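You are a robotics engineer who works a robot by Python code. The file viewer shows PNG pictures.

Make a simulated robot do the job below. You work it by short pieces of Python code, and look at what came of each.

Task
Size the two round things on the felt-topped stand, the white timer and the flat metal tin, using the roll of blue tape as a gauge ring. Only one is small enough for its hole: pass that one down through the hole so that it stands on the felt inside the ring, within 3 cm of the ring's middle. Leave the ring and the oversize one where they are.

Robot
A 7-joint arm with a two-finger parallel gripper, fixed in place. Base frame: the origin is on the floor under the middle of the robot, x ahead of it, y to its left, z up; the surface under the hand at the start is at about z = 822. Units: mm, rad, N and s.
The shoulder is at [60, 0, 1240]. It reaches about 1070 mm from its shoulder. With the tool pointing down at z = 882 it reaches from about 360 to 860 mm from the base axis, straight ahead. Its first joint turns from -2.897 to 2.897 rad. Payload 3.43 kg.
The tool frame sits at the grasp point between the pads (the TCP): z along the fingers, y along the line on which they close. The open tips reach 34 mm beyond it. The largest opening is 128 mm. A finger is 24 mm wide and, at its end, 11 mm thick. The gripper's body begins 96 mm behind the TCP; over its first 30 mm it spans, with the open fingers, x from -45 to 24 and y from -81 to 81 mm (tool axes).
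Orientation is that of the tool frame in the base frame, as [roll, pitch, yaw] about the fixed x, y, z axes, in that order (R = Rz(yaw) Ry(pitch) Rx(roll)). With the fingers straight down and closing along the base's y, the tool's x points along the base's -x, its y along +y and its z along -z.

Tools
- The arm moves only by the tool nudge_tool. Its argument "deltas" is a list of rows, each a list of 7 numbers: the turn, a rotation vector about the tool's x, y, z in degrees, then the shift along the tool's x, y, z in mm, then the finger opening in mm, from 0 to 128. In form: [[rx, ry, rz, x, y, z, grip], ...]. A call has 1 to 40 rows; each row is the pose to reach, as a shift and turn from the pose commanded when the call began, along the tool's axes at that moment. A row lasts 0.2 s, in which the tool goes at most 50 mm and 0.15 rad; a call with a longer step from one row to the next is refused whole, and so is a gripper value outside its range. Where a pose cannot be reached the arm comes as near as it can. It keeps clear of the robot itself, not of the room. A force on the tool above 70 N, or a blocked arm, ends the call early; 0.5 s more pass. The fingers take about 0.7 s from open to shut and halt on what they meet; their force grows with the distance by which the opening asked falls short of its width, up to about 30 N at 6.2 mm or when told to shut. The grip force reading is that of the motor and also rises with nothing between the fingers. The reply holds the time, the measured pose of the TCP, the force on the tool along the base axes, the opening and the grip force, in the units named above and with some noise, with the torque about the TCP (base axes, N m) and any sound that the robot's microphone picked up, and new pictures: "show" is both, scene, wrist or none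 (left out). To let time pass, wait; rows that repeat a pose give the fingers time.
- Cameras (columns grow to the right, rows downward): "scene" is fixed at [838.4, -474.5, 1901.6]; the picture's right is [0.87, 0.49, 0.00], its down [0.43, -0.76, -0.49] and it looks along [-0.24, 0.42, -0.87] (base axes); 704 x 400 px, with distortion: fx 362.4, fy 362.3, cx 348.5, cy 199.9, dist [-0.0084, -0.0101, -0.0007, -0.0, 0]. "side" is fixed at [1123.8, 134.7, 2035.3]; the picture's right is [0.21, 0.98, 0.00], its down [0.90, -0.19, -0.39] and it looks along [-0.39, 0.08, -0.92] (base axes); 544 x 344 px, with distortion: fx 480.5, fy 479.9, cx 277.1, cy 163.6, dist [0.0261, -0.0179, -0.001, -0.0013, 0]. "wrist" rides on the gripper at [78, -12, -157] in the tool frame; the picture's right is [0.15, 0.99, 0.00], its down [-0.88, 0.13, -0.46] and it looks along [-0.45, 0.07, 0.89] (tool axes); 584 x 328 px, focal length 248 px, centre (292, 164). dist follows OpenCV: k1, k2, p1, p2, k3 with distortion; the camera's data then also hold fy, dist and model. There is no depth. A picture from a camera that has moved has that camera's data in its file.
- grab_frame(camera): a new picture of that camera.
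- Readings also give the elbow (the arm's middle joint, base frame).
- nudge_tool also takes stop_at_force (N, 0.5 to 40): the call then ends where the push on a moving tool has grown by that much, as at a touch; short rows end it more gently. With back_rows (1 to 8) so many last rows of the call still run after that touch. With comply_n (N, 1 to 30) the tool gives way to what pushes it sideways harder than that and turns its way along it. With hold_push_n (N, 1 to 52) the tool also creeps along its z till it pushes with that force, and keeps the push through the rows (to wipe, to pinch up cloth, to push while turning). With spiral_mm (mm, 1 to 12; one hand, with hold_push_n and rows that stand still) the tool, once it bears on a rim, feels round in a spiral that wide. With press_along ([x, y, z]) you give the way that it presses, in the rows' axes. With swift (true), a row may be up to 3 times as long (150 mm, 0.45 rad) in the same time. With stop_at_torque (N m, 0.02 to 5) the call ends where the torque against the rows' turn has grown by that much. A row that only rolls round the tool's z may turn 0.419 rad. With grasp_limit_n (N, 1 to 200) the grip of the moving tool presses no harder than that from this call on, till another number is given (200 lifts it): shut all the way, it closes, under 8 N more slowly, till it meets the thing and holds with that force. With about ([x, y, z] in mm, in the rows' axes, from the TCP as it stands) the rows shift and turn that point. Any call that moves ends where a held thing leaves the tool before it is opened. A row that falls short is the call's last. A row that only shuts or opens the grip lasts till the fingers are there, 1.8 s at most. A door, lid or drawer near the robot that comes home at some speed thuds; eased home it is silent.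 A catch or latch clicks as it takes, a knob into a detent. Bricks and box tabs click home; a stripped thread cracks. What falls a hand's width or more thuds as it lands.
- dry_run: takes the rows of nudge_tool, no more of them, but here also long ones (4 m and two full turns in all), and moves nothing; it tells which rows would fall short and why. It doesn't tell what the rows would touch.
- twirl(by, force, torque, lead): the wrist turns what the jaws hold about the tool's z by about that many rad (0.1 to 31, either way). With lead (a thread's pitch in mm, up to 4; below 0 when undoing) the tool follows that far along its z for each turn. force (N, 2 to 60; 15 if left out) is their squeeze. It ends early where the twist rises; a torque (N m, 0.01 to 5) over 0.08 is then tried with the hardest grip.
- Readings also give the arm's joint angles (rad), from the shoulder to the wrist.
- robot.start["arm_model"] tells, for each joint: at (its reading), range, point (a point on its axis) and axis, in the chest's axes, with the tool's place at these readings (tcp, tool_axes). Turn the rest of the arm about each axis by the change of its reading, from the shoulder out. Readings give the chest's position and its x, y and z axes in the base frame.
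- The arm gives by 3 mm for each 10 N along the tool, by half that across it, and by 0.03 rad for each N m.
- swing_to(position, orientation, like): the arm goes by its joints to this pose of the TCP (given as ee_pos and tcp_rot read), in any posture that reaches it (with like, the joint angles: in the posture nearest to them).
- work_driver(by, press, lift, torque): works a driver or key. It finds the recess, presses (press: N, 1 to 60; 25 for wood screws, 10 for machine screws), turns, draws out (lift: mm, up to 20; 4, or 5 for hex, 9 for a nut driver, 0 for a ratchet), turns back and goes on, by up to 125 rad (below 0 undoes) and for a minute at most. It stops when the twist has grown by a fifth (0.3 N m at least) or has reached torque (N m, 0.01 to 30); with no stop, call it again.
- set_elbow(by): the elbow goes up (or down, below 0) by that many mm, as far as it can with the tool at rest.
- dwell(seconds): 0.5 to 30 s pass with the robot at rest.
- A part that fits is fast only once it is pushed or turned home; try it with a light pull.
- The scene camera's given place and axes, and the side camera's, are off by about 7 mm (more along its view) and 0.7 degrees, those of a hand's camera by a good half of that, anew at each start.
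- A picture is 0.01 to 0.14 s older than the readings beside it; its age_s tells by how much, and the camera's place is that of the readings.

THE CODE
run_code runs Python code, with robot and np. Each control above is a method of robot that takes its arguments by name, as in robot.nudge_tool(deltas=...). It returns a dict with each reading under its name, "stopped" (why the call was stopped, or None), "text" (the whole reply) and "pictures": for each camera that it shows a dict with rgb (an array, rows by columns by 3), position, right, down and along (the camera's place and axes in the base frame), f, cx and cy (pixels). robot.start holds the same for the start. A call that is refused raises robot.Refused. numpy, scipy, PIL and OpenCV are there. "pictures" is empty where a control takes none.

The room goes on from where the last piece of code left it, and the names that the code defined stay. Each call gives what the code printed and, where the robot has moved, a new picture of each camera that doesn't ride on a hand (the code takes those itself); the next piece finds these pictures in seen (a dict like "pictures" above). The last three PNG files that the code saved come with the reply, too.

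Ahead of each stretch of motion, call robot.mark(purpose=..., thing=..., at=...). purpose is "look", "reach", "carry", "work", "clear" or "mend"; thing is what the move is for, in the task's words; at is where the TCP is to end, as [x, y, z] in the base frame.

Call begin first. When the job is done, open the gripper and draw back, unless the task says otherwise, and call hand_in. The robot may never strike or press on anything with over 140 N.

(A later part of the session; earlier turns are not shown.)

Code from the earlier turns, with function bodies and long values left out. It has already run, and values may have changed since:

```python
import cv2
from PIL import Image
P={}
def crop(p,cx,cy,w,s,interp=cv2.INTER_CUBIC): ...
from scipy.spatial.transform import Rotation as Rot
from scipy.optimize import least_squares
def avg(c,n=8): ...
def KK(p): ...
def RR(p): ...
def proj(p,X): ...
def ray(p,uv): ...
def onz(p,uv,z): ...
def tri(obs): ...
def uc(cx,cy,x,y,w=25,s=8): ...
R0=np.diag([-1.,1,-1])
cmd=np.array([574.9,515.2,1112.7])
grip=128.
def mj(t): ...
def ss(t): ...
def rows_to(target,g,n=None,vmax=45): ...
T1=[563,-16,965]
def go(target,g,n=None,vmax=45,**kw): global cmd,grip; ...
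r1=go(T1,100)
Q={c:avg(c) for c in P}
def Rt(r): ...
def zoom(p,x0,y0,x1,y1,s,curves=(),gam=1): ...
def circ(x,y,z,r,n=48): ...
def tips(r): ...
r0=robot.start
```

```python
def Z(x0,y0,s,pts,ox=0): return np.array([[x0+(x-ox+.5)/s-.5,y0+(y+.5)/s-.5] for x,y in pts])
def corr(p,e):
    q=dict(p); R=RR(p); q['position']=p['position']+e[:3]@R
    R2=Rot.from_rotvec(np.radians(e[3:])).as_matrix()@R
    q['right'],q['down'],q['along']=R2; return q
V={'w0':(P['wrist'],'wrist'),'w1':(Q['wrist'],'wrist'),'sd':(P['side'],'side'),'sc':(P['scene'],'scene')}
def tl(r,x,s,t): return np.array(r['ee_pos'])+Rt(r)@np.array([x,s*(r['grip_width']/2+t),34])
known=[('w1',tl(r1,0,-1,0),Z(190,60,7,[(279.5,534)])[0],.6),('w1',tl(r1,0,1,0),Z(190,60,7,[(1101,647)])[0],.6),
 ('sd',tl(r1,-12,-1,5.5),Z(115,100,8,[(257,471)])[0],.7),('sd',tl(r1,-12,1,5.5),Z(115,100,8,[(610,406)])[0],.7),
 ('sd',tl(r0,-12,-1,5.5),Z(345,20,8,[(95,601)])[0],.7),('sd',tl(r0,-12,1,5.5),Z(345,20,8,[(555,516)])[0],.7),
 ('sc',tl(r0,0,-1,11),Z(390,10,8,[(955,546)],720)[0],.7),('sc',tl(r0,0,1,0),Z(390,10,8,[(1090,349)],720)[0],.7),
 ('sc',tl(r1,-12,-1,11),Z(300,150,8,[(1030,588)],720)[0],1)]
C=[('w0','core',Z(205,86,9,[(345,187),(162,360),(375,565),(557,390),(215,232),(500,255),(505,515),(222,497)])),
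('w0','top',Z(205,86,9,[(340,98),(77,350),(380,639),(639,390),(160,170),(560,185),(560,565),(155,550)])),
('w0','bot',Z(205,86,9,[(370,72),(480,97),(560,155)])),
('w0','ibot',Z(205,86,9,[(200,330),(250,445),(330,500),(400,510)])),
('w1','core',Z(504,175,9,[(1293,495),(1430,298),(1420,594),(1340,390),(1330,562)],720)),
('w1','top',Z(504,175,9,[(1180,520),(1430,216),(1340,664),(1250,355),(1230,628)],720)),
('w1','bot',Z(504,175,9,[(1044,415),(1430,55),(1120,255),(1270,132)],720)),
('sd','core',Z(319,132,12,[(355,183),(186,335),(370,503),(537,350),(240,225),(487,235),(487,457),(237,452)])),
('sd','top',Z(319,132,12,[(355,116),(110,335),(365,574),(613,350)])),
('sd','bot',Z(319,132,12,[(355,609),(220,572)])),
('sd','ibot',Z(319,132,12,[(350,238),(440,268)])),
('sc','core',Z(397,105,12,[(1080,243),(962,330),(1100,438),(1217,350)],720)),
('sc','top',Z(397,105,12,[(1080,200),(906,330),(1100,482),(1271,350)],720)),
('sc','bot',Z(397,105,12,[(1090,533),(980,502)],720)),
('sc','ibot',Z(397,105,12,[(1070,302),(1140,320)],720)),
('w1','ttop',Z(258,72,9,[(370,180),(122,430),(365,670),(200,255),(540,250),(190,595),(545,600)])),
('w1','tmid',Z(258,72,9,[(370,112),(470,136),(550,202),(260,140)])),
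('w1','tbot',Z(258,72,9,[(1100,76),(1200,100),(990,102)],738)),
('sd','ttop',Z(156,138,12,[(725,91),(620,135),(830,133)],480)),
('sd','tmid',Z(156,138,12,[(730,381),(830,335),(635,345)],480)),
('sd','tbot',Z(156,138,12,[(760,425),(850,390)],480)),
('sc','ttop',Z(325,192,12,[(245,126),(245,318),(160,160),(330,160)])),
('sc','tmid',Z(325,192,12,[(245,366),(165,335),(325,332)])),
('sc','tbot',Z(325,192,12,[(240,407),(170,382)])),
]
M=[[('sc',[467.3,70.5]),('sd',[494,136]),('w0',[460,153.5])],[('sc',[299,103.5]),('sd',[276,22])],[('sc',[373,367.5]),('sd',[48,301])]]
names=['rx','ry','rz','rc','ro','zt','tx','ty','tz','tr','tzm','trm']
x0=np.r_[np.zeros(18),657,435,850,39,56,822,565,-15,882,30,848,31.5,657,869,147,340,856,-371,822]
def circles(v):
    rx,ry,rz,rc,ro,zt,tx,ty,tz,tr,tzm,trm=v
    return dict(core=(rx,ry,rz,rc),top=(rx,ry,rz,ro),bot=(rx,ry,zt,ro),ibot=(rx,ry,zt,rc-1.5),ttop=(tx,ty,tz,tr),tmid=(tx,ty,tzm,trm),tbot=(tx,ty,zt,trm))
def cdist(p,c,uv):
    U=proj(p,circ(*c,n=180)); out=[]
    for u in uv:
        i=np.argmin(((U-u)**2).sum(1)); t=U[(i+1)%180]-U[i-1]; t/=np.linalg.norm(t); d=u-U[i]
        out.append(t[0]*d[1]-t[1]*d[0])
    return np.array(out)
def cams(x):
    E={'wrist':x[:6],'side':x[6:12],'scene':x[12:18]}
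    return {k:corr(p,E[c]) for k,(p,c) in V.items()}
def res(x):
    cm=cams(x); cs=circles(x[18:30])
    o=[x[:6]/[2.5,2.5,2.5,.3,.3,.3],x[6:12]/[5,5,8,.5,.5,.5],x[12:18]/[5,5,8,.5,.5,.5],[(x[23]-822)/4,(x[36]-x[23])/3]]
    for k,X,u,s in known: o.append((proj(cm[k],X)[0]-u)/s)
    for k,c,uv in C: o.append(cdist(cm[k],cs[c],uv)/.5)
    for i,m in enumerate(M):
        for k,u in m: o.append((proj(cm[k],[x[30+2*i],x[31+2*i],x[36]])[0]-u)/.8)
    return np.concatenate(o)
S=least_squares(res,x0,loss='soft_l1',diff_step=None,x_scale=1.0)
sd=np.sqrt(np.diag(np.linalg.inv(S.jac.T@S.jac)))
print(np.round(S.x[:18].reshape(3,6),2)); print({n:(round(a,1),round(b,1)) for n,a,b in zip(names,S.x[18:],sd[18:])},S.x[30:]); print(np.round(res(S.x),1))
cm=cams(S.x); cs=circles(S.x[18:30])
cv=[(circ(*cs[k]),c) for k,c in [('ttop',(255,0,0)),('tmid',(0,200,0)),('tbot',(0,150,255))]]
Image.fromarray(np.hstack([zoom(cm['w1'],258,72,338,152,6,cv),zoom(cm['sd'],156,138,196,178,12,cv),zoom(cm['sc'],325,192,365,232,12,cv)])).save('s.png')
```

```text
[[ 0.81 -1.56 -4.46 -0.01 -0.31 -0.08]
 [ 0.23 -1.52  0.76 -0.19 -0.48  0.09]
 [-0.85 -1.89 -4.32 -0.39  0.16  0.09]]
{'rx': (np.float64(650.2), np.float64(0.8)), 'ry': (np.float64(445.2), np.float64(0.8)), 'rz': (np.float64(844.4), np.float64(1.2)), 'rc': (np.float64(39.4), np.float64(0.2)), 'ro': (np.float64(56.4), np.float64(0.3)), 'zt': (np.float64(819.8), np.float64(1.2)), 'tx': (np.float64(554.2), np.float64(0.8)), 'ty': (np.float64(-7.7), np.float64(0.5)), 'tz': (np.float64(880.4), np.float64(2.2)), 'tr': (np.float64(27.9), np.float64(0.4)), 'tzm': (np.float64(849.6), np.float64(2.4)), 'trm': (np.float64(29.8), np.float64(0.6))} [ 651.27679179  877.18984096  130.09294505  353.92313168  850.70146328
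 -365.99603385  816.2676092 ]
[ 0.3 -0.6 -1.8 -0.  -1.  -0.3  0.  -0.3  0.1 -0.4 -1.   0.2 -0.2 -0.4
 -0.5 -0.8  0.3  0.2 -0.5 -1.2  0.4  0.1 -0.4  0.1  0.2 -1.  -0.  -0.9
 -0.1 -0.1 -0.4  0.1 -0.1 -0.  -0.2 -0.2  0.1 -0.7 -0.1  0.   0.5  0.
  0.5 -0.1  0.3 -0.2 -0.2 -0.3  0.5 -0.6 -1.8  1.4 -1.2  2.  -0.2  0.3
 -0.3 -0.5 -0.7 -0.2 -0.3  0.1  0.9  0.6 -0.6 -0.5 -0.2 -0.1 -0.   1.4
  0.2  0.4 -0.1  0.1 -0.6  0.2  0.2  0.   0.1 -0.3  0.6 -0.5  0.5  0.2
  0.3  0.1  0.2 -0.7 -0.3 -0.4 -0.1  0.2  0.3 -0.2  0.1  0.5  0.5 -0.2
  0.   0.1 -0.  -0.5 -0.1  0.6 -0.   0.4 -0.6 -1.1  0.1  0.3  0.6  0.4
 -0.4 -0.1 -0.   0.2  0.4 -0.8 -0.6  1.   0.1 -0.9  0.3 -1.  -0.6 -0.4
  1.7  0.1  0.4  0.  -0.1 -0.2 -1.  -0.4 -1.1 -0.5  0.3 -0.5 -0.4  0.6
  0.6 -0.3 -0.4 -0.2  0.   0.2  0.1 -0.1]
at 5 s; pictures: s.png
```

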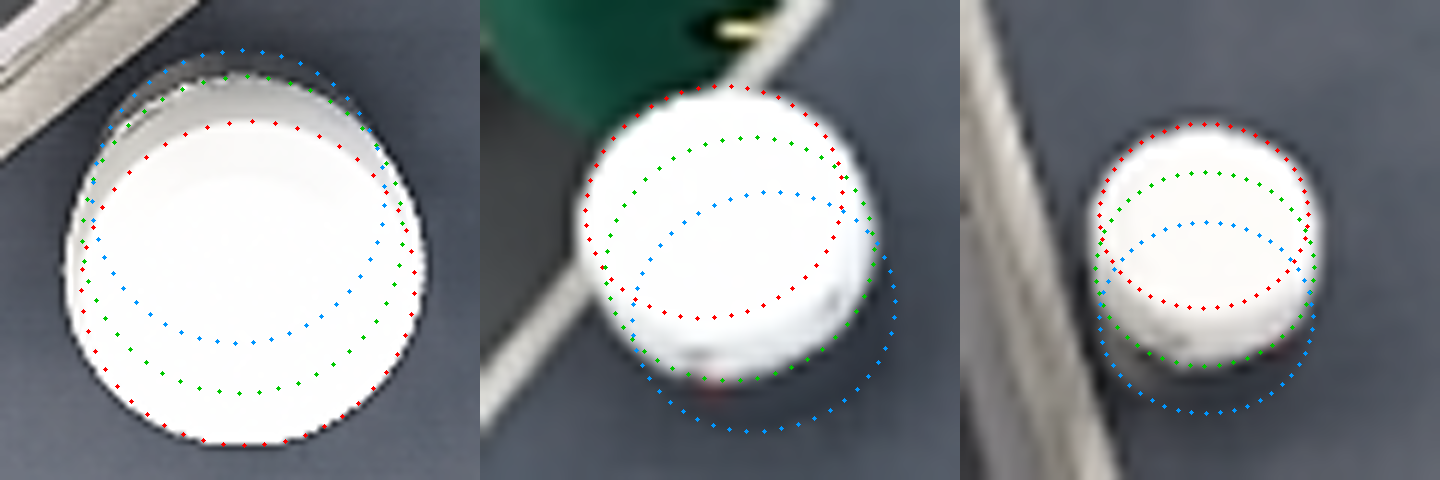

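```python
for i in range(5):
    g=robot.grab_frame(camera='wrist'); p=g['pictures']['wrist']; print(p['position'],p['along'],p['right'])
print(g.keys())
print(Rt(r1).T@(Q['wrist']['position']-r1['ee_pos']), Rt(r0).T@(P['wrist']['position']-r0['ee_pos']))
print(Rt(r1).T@Q['wrist']['along'],Rt(r0).T@P['wrist']['along'])
```

```text
[ 485.1  -27.4 1119.8] [ 0.4509  0.067  -0.89  ] [-0.1427  0.9898  0.0022]
[ 485.1  -27.4 1119.8] [ 0.4509  0.067  -0.89  ] [-0.1427  0.9898  0.0022]
[ 485.1  -27.4 1119.8] [ 0.4509  0.067  -0.89  ] [-0.1427  0.9898  0.0022]
[ 485.1  -27.4 1119.8] [ 0.4509  0.067  -0.89  ] [-0.1427  0.9898  0.0022]
[ 485.1  -27.4 1119.8] [ 0.4509  0.067  -0.89  ] [-0.1427  0.9898  0.0022]
dict_keys(['stopped', 'text', 'taken', 'pictures'])
[  76.394609    -10.92017895 -156.75252281] [  78.49405968  -10.13980345 -157.39401825]
[-0.45140802  0.06721414  0.88972629] [-0.45105998  0.06819472  0.88985974]
at 5 s; pictures: none, as the robot has not moved
```

```python
G=[554.5,-8,886.5]
robot.mark(purpose='reach',thing='white timer',at=G)
r2=go(G,84,n=7)
Q2={c:avg(c,4) for c in P}
w2=corr(Q2['wrist'],S.x[:6]); print(Q2['wrist']['position'])
cv2_=cv+[(tips(r2),(255,0,255))]
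Image.fromarray(zoom(w2,190,80,400,220,7,cv2_)).save('w.png')
Image.fromarray(np.hstack([zoom(corr(Q2['side'],S.x[6:12]),130,110,220,200,8,cv2_),zoom(corr(Q2['scene'],S.x[12:18]),300,160,390,250,8,cv2_)])).save('s.png')
```

```text
time: 6.2
ee_pos: [554.8, -6.4, 885.8]
tcp_rot: [3.141, -0.003, 3.138]
contact_force: [-0.1, 0.7, 0.9]
moment: [0.02, 0.03, -0.01]
grip_width: 84.5
gripper_force: 0.0
joint angles: [-0.892, 1.587, 1.841, 2.021, -1.468, -1.325, -1.138]
elbow: [364.0, 313.8, 1237.9]
joints allow a turn about the tool's z of: [4.014, -2.094]
chest position: [60.1, -0.5, 1240.1]
chest axes: [[1.0, 0.0001, 0.0], [-0.0001, 1.0, 0.0], [0.0, 0.0, 1.0]]
[ 478.1  -18.1 1043. ]
at 6 s; pictures: scene, side, w.png, s.png
```

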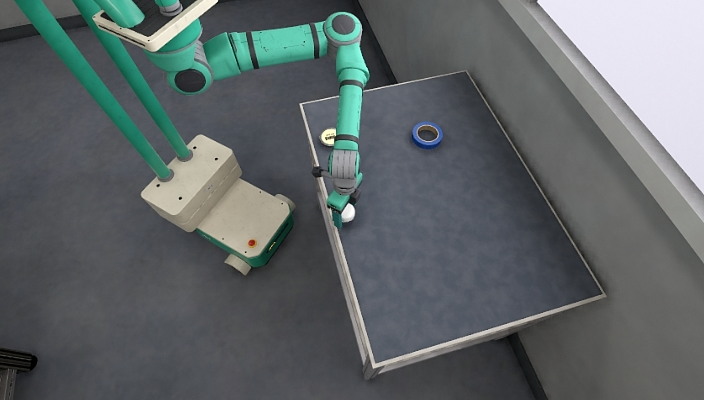

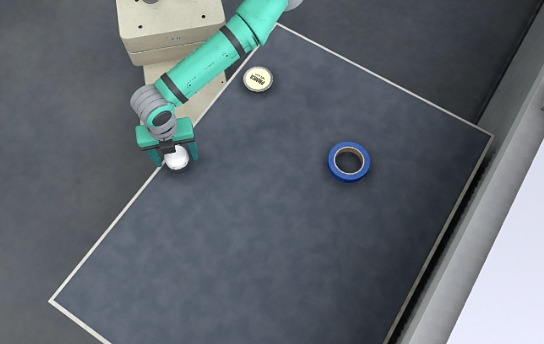

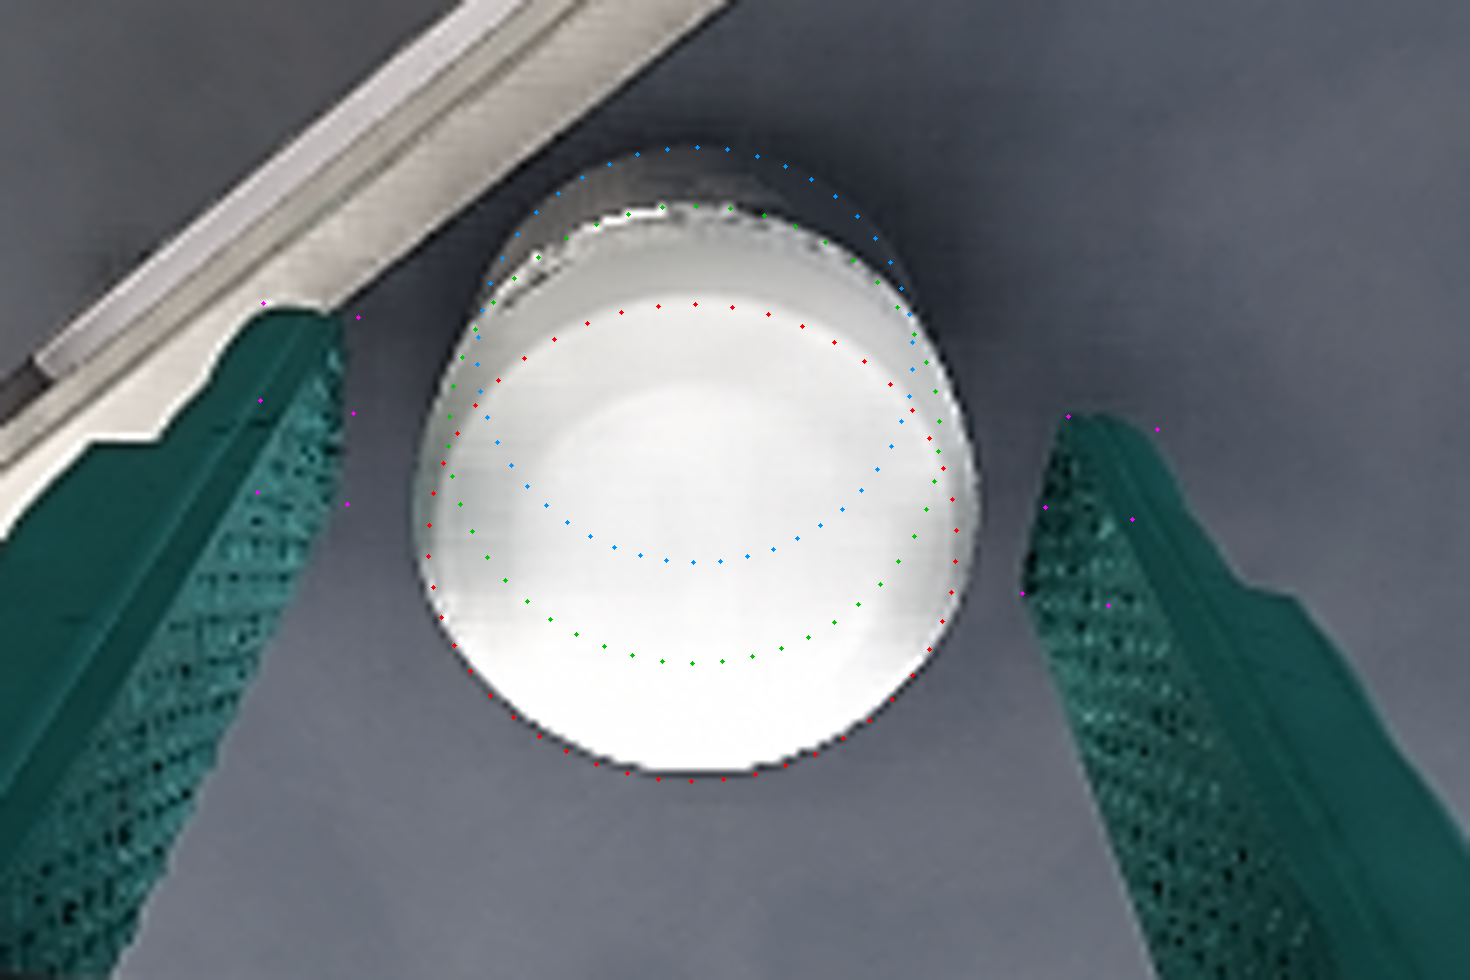

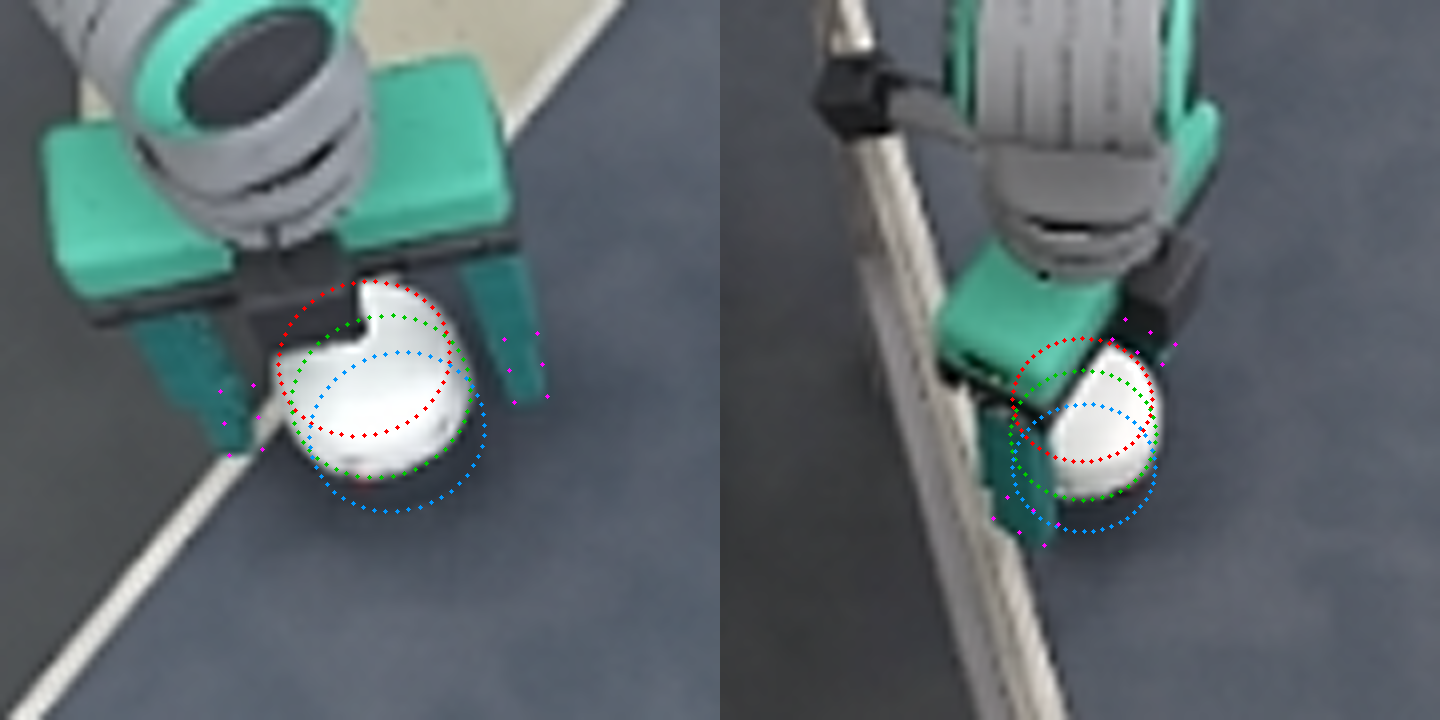

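```python
r3=robot.nudge_tool(deltas=[[0,0,0,0,0,0,0]],grasp_limit_n=20); grip=0
print(r3['text'])
Q3={c:avg(c,4) for c in ['wrist']}
w3=corr(Q3['wrist'],S.x[:6]); print(Q3['wrist']['position'])
Image.fromarray(zoom(w3,190,80,400,220,7,cv+[(tips(r3),(255,0,255))])).save('w.png')
```

```text
time: 7.6
ee_pos: [554.6, -6.3, 886.2]
tcp_rot: [3.141, -0.003, 3.138]
contact_force: [0.1, -0.1, 0.8]
mean force: [0.19, -0.03, 0.09]
moment: [-0.03, 0.02, 0.02]
grip_width: 61.7
gripper_force: 18.0
joint angles: [-0.892, 1.587, 1.84, 2.023, -1.468, -1.325, -1.138]
elbow: [360.5, 315.5, 1237.2]
joints allow a turn about the tool's z of: [4.014, -2.094]
chest position: [60.1, -0.5, 1240.1]
chest axes: [[1.0, 0.0001, 0.0001], [-0.0001, 1.0, 0.0], [-0.0001, 0.0, 1.0]]
[ 477.8  -17.9 1043.3]
at 8 s; pictures: scene, side, w.png
```

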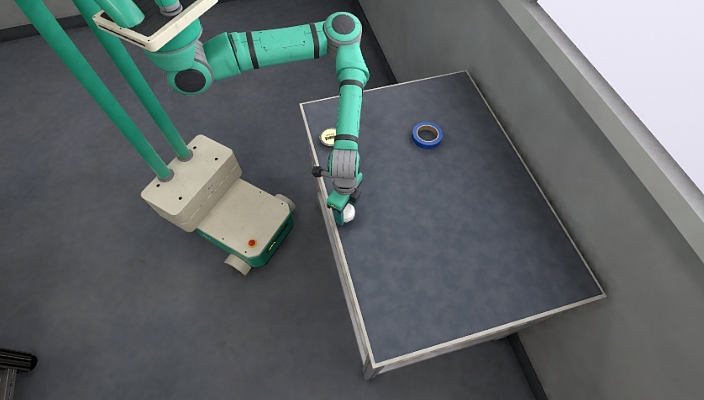

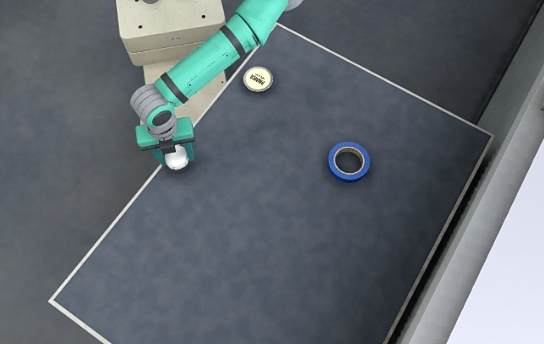

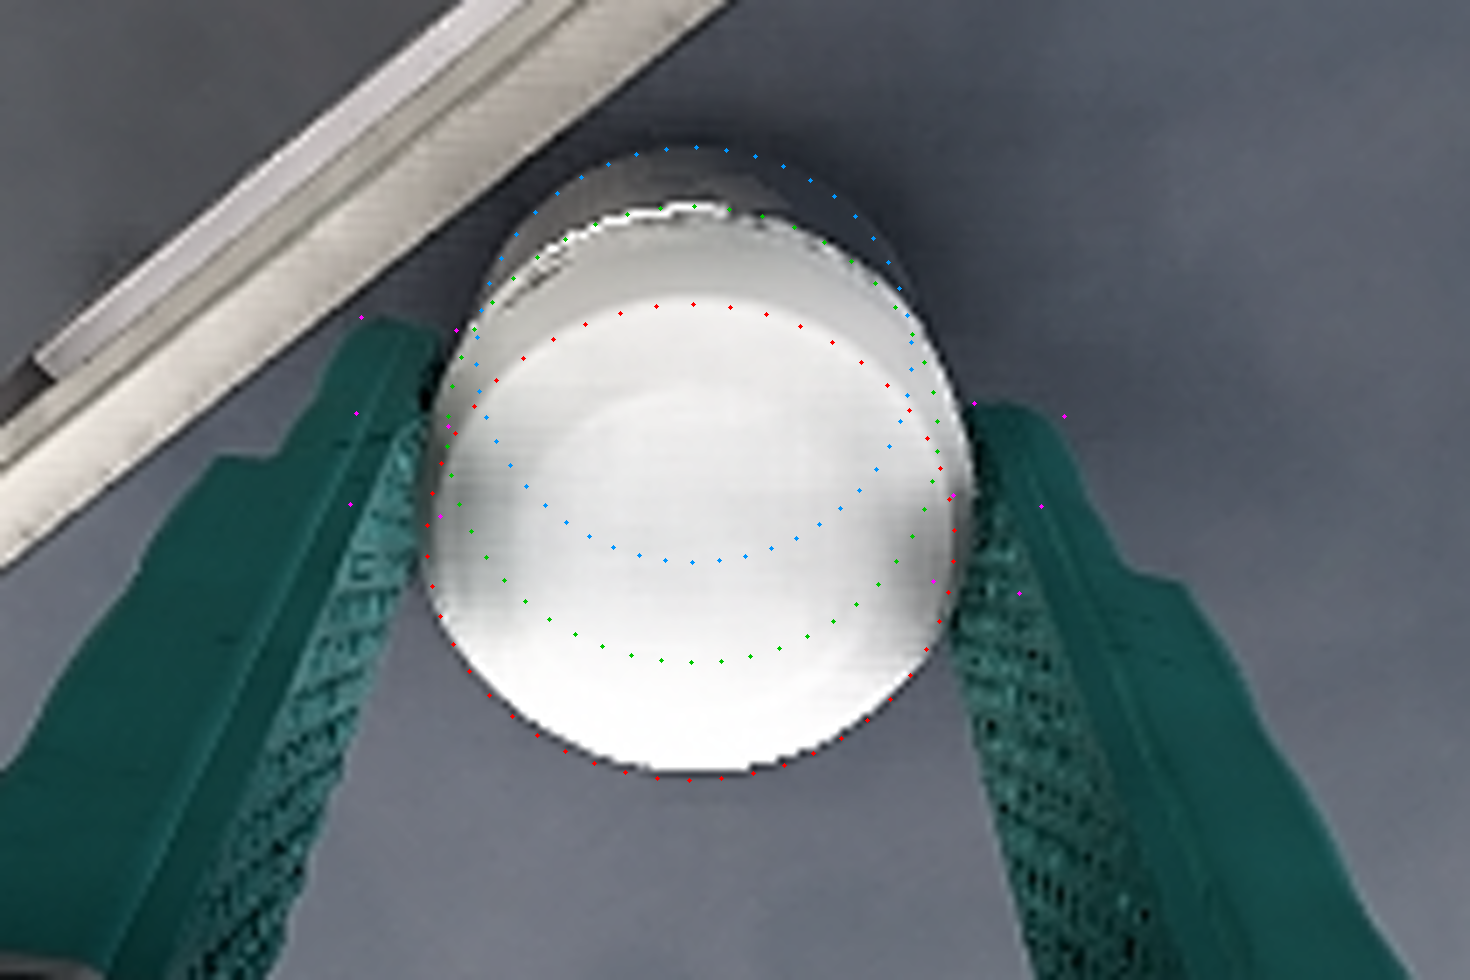

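```python
H=np.array([650.7,445.2,934.])
n=22; path=[]
for i in range(1,n+1):
    s=ss(np.clip((i-2)/(n-3),0,1))
    z=cmd[2]+75*ss(min(1,i/7))+(H[2]-cmd[2]-75)*ss(np.clip((i-15)/(n-15),0,1))
    xy=cmd[:2]+(H[:2]-cmd[:2])*s
    path.append(np.r_[xy,z])
print(np.round(np.linalg.norm(np.diff(np.vstack([cmd,path]),axis=0),axis=1)))
rows=[[0,0,0,*map(float,R0.T@(p-cmd)),0] for p in path]
d=robot.dry_run(deltas=rows)['text']; print(d)
if 'every row' in d:
    robot.mark(purpose='carry',thing='white timer',at=[650.7,445.2,886])
    r4=robot.nudge_tool(deltas=rows); print(r4['text'],r4['stopped'])
    if r4['stopped'] is None: cmd=H.copy()
    Q4={c:avg(c,4) for c in P}
    w4=corr(Q4['wrist'],S.x[:6]); print(Q4['wrist']['position'])
    rc=[(circ(*cs['core']),(255,0,0)),(circ(*cs['top']),(255,255,0)),(circ(*cs['bot']),(0,255,0))]
    Image.fromarray(zoom(w4,190,50,400,200,7,rc)).save('w.png')
    Image.fromarray(np.hstack([zoom(Q4['side'],304,105,394,195,8),zoom(Q4['scene'],385,80,475,170,8)])).save('s.png')
```

```text
[ 4. 10. 15. 19. 22. 23. 26. 30. 34. 36. 38. 38. 38. 36. 34. 30. 26. 22.
 17. 11.  5.  1.]
every row is in reach
time: 12.3
ee_pos: [651.5, 444.8, 934.2]
tcp_rot: [3.141, -0.003, 3.136]
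contact_force: [0.1, 0.8, -1.6]
moment: [0.0, -0.01, 0.01]
grip_width: 61.7
gripper_force: 18.0
joint angles: [-1.15, 1.585, 1.747, 1.096, -1.663, -1.424, 0.066]
elbow: [271.9, 381.7, 1238.6]
joints allow a turn about the tool's z of: [2.793, -3.316]
chest position: [60.2, -0.4, 1240.1]
chest axes: [[1.0, 0.0001, 0.0], [-0.0001, 1.0, -0.0001], [0.0, 0.0001, 1.0]] None
[ 573.9  435.  1090.3]
at 12 s; pictures: scene, side, w.png, s.png
```

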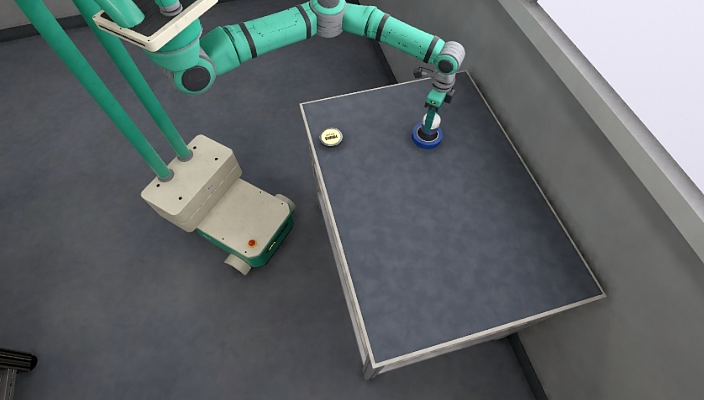

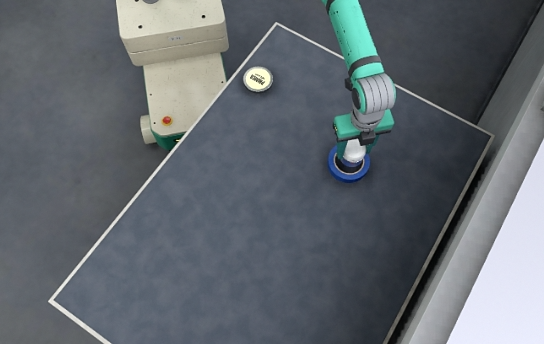

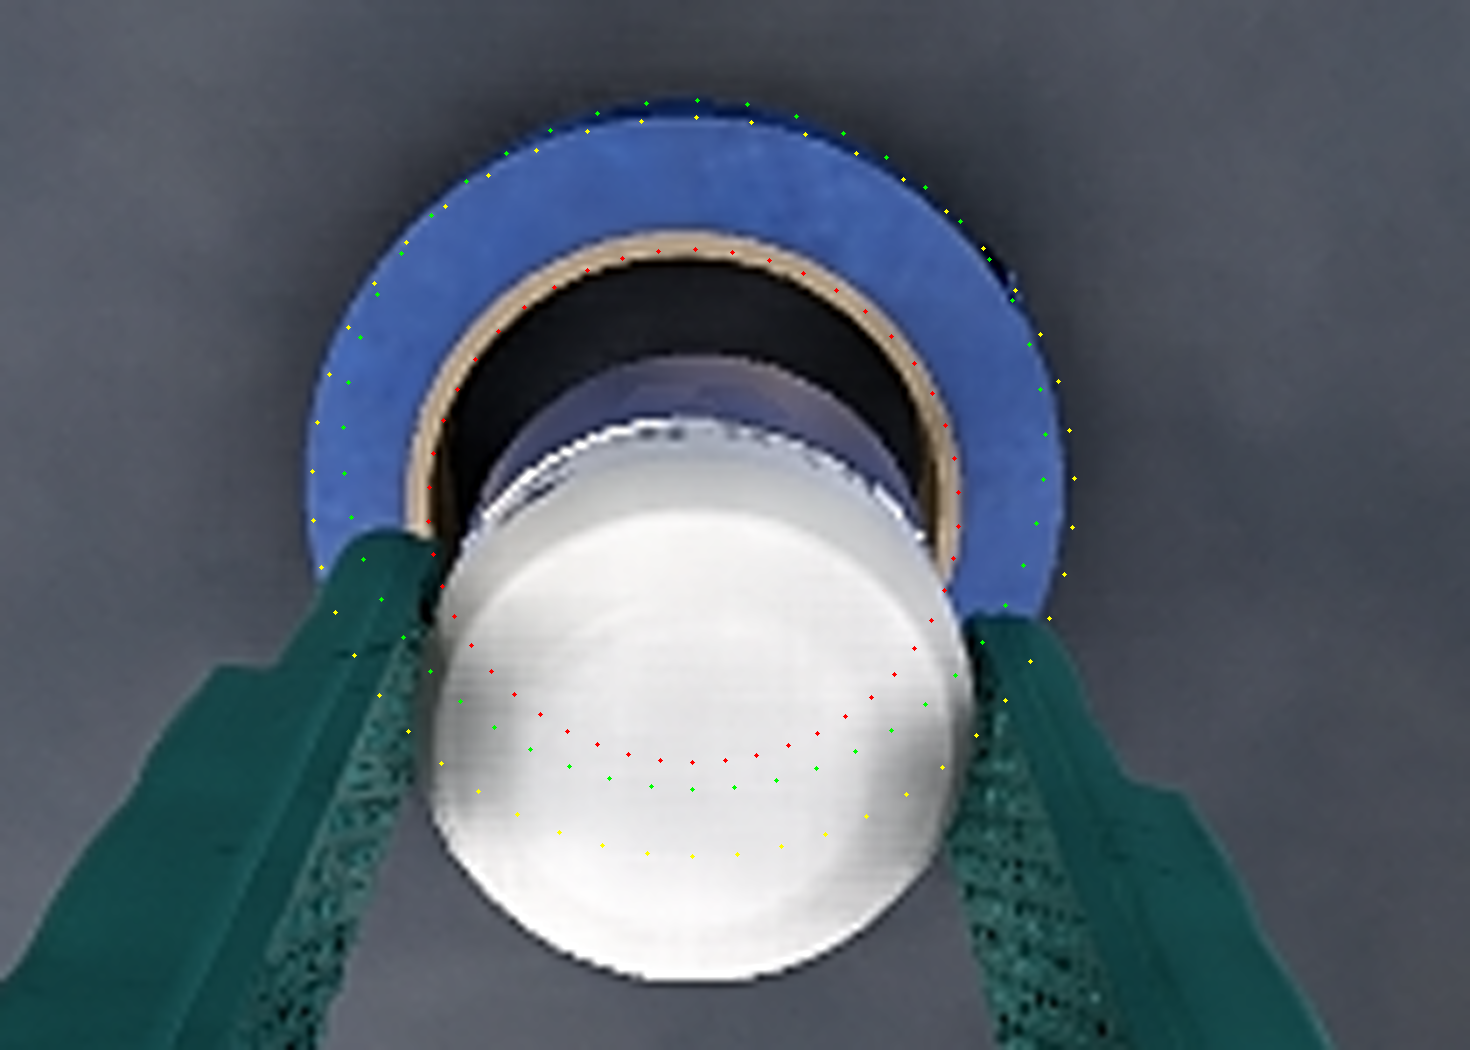

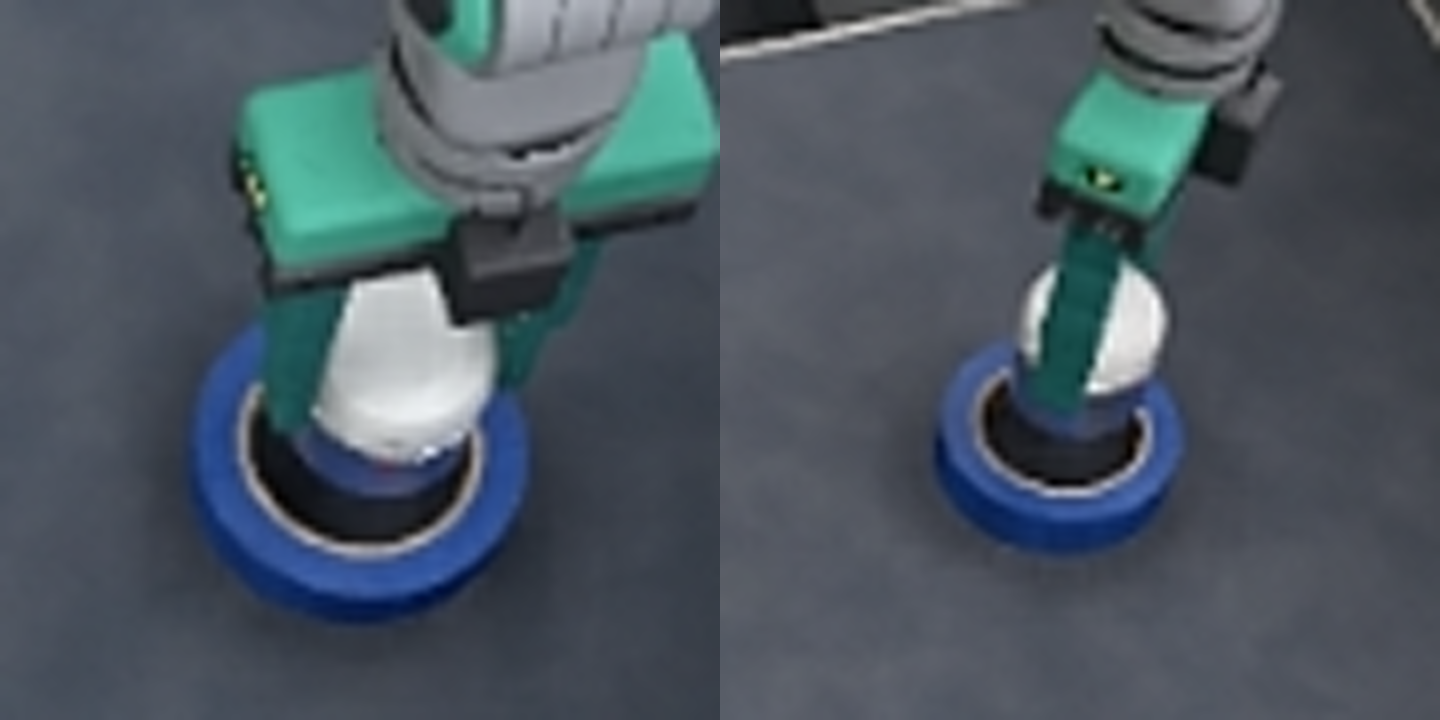

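```python
D=np.array([650.3,443.9,884.])
n=12
rows=[]
for i in range(1,n+1):
    p=np.r_[cmd[:2]+(D[:2]-cmd[:2])*min(1,i/3),cmd[2]+(D[2]-cmd[2])*[.08,.18,.28,.38,.48,.58,.68,.78,.86,.92,.965,1][i-1]]
    rows.append([0,0,0,*map(float,R0.T@(p-cmd)),0])
robot.mark(purpose='carry',thing='white timer',at=[650.3,443.9,886])
r5=robot.nudge_tool(deltas=rows,stop_at_force=4); print(r5['text'],r5['stopped'])
Q5={c:avg(c,4) for c in P}
w5=corr(Q5['wrist'],S.x[:6]); print(Q5['wrist']['position'])
Image.fromarray(zoom(w5,190,50,400,200,7,rc)).save('w.png')
Image.fromarray(np.hstack([zoom(Q5['side'],304,105,394,195,8),zoom(Q5['scene'],385,80,475,170,8)])).save('s.png')
```

```text
time: 15.5
ee_pos: [650.2, 443.4, 886.0]
tcp_rot: [3.141, -0.003, 3.138]
contact_force: [-0.4, -0.2, -2.1]
moment: [-0.02, -0.02, -0.03]
grip_width: 61.7
gripper_force: 17.9
joint angles: [-1.14, 1.527, 1.778, 1.073, -1.63, -1.37, 0.07]
elbow: [274.4, 378.3, 1211.9]
joints allow a turn about the tool's z of: [2.793, -2.967]
chest position: [60.2, -0.4, 1240.1]
chest axes: [[1.0, 0.0001, 0.0], [-0.0001, 1.0, -0.0001], [0.0, 0.0001, 1.0]]
stopped in row 12: the force on the tool changed by as much as was asked; the commanded pose now lies on the row's line, as far along as the tool got stopped in row 12: the force on the tool changed by as much as was asked; the commanded pose now lies on the row's line, as far along as the tool got
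[ 575.3  433.5 1043.2]
at 15 s; pictures: scene, side, w.png, s.png
```

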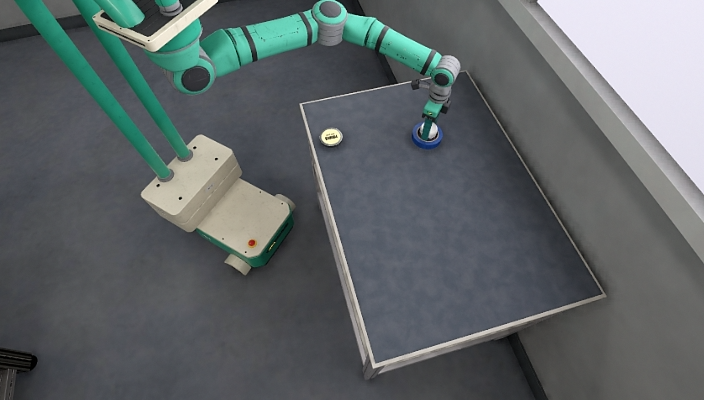

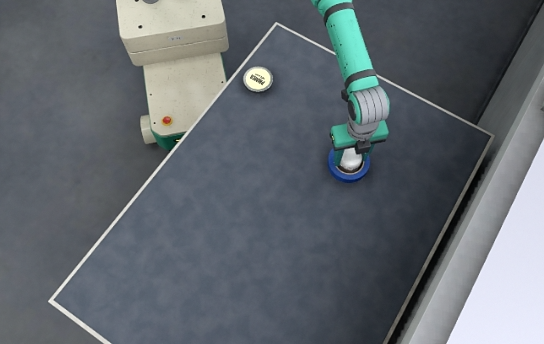

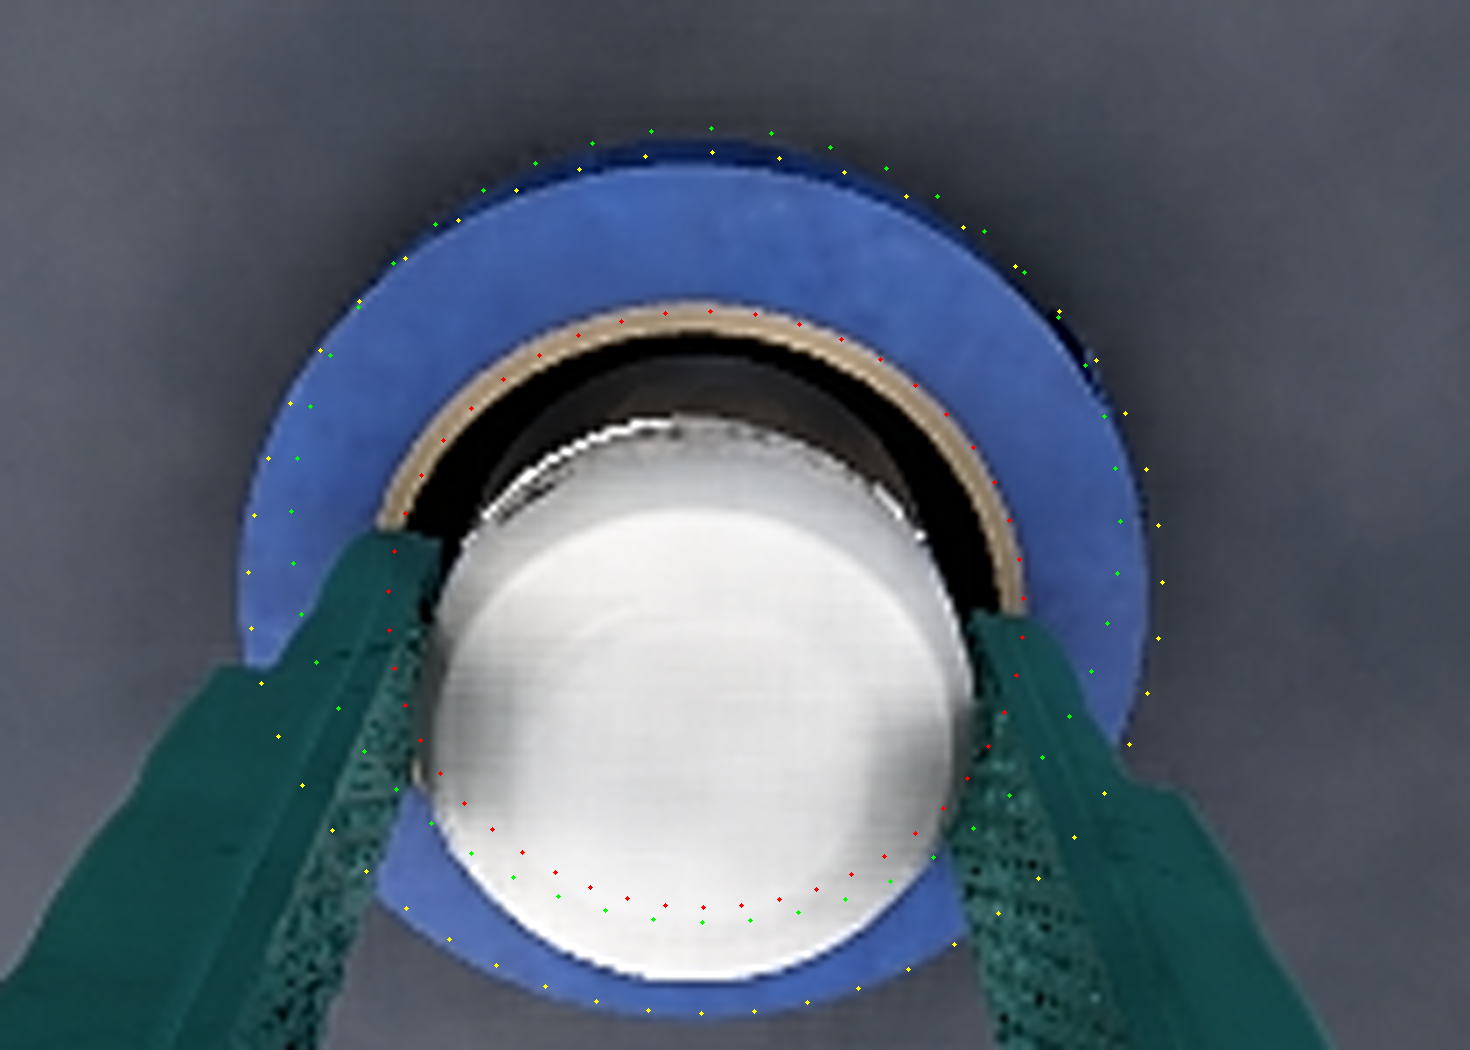

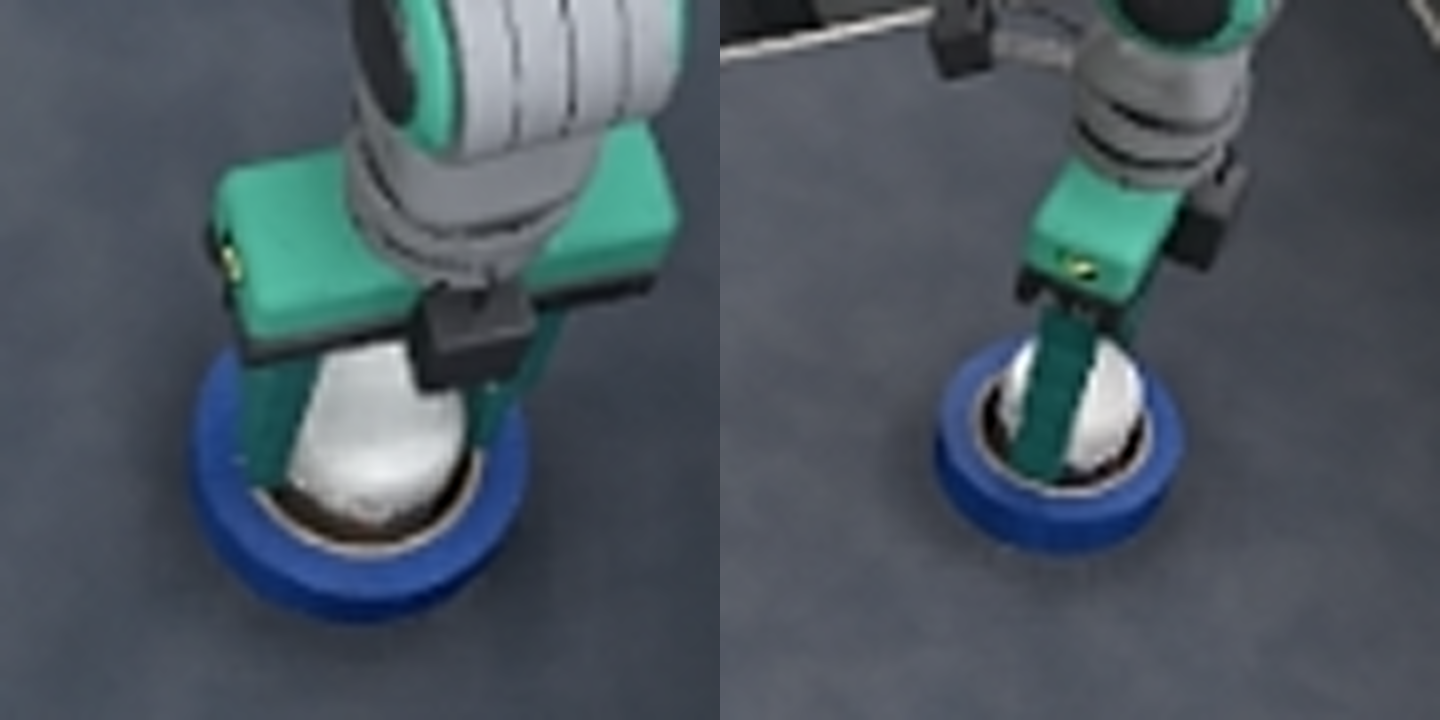

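```python
robot.mark(purpose='clear',thing='white timer',at=[650.3,443.9,1026])
rows=[[0,0,0,0,0,0,86]]+[[0,0,0,0,0,float(-140*ss(i/7)),86] for i in range(1,8)]
r6=robot.nudge_tool(deltas=rows); print(r6['text'],r6['stopped'])
Q6={c:avg(c,6) for c in P}
w6=corr(Q6['wrist'],S.x[:6])
tc=[(circ(650.2,444,cs['ttop'][2],cs['ttop'][3]),(255,0,255))]
Image.fromarray(zoom(w6,240,45,360,145,10,rc+tc)).save('w.png')
Image.fromarray(np.vstack([np.hstack([zoom(A['side'],319,127,379,187,6),zoom(A['scene'],397,100,457,160,6),zoom(A['side'],228,50,288,110,6)]) for A in (P,Q6)])).save('s.png')
```

```text
time: 17.6
ee_pos: [649.7, 443.3, 1025.8]
tcp_rot: [3.141, -0.001, 3.138]
contact_force: [0.0, 0.2, 1.2]
moment: [0.01, 0.0, -0.01]
grip_width: 85.6
gripper_force: 0.0
joint angles: [-1.166, 1.691, 1.681, 1.117, -1.726, -1.527, 0.061]
elbow: [268.5, 382.4, 1287.5]
joints allow a turn about the tool's z of: [2.793, -3.142]
chest position: [60.1, -0.4, 1240.1]
chest axes: [[1.0, 0.0001, 0.0001], [-0.0001, 1.0, -0.0001], [-0.0001, 0.0001, 1.0]] None
at 18 s; pictures: scene, side, w.png, s.png
```

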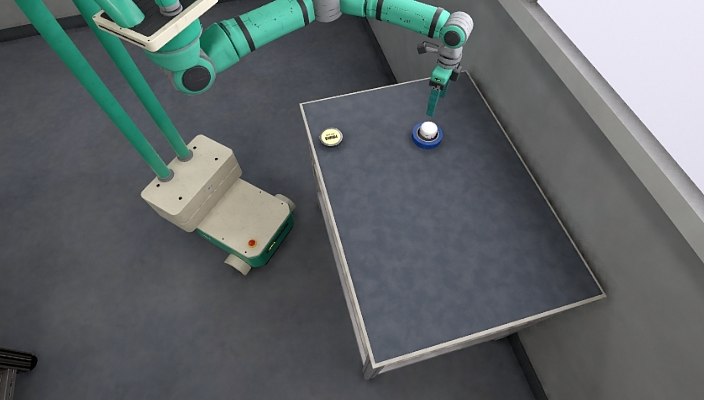

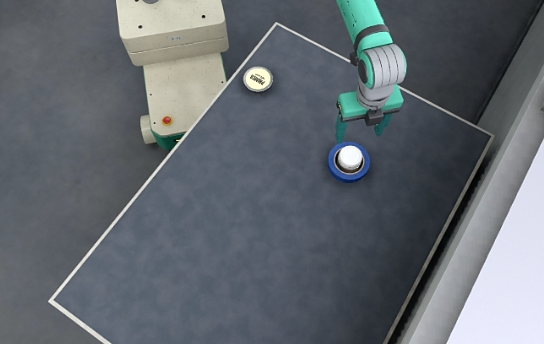

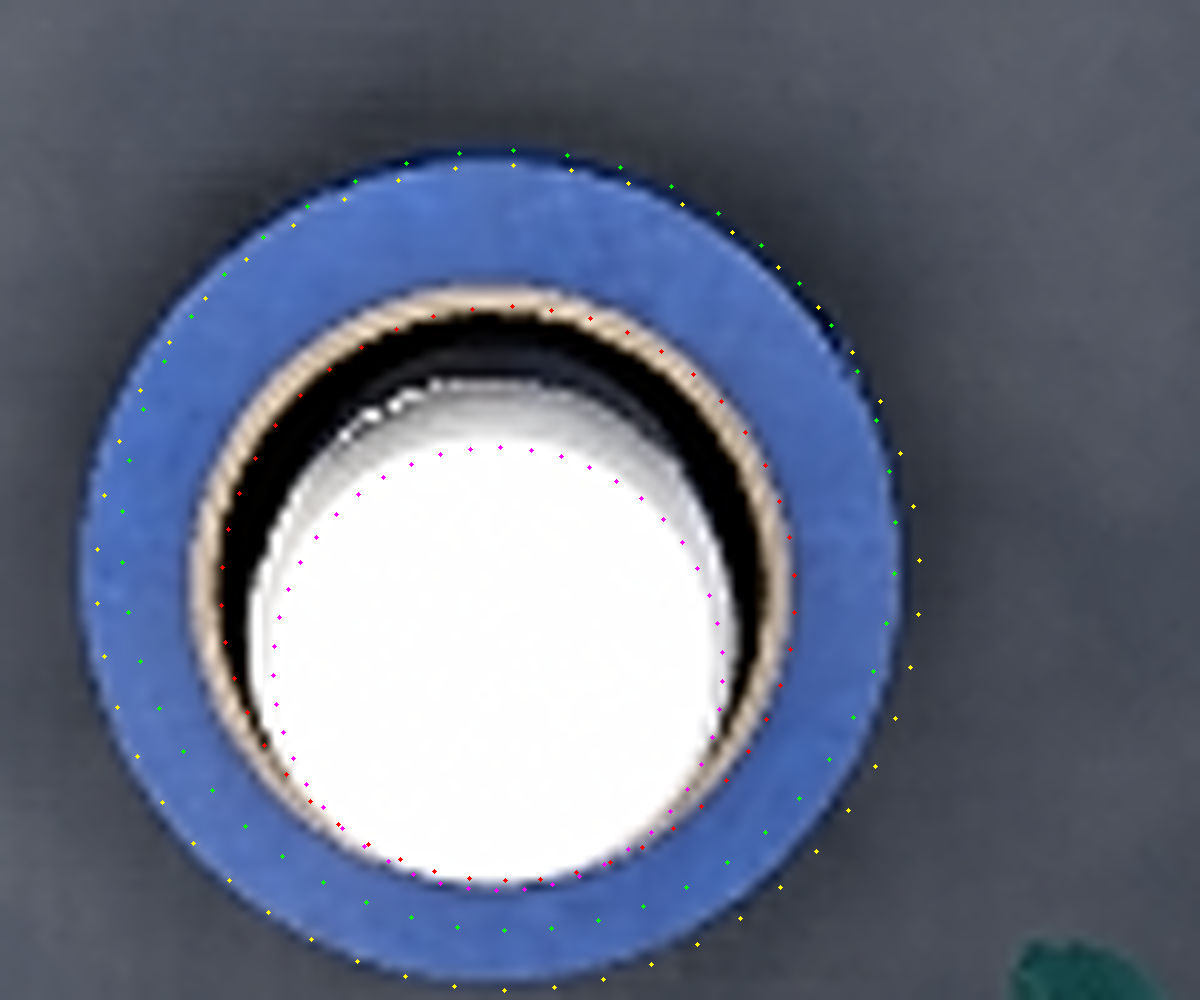

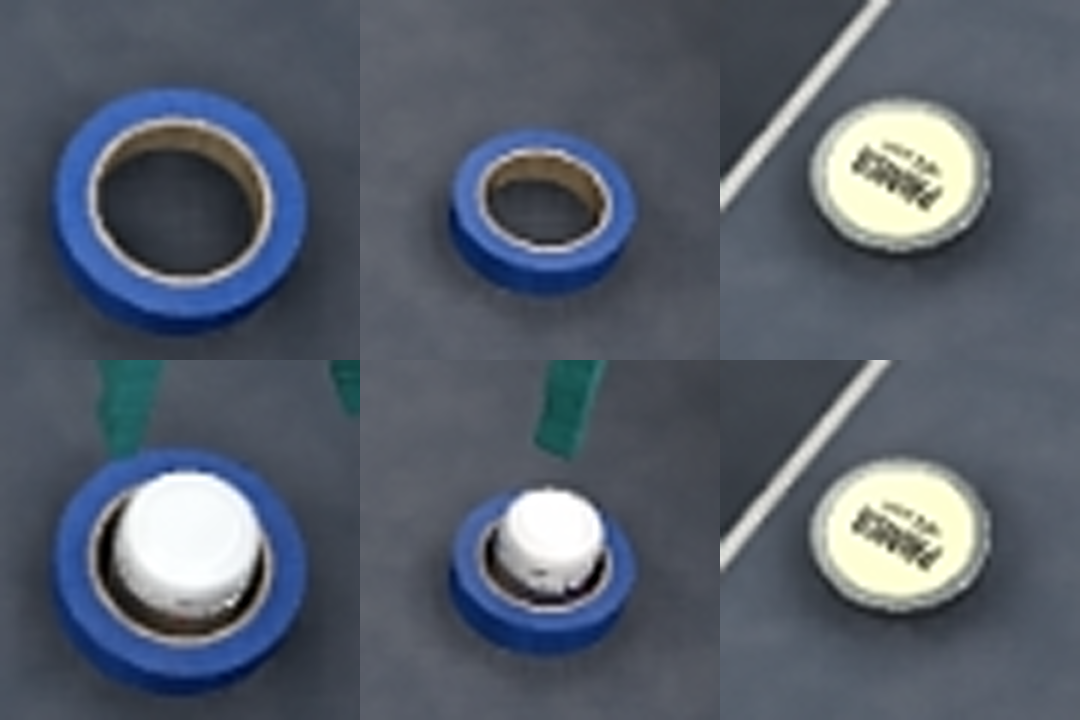

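Request:
hand_in()

```text
Handed in.
```

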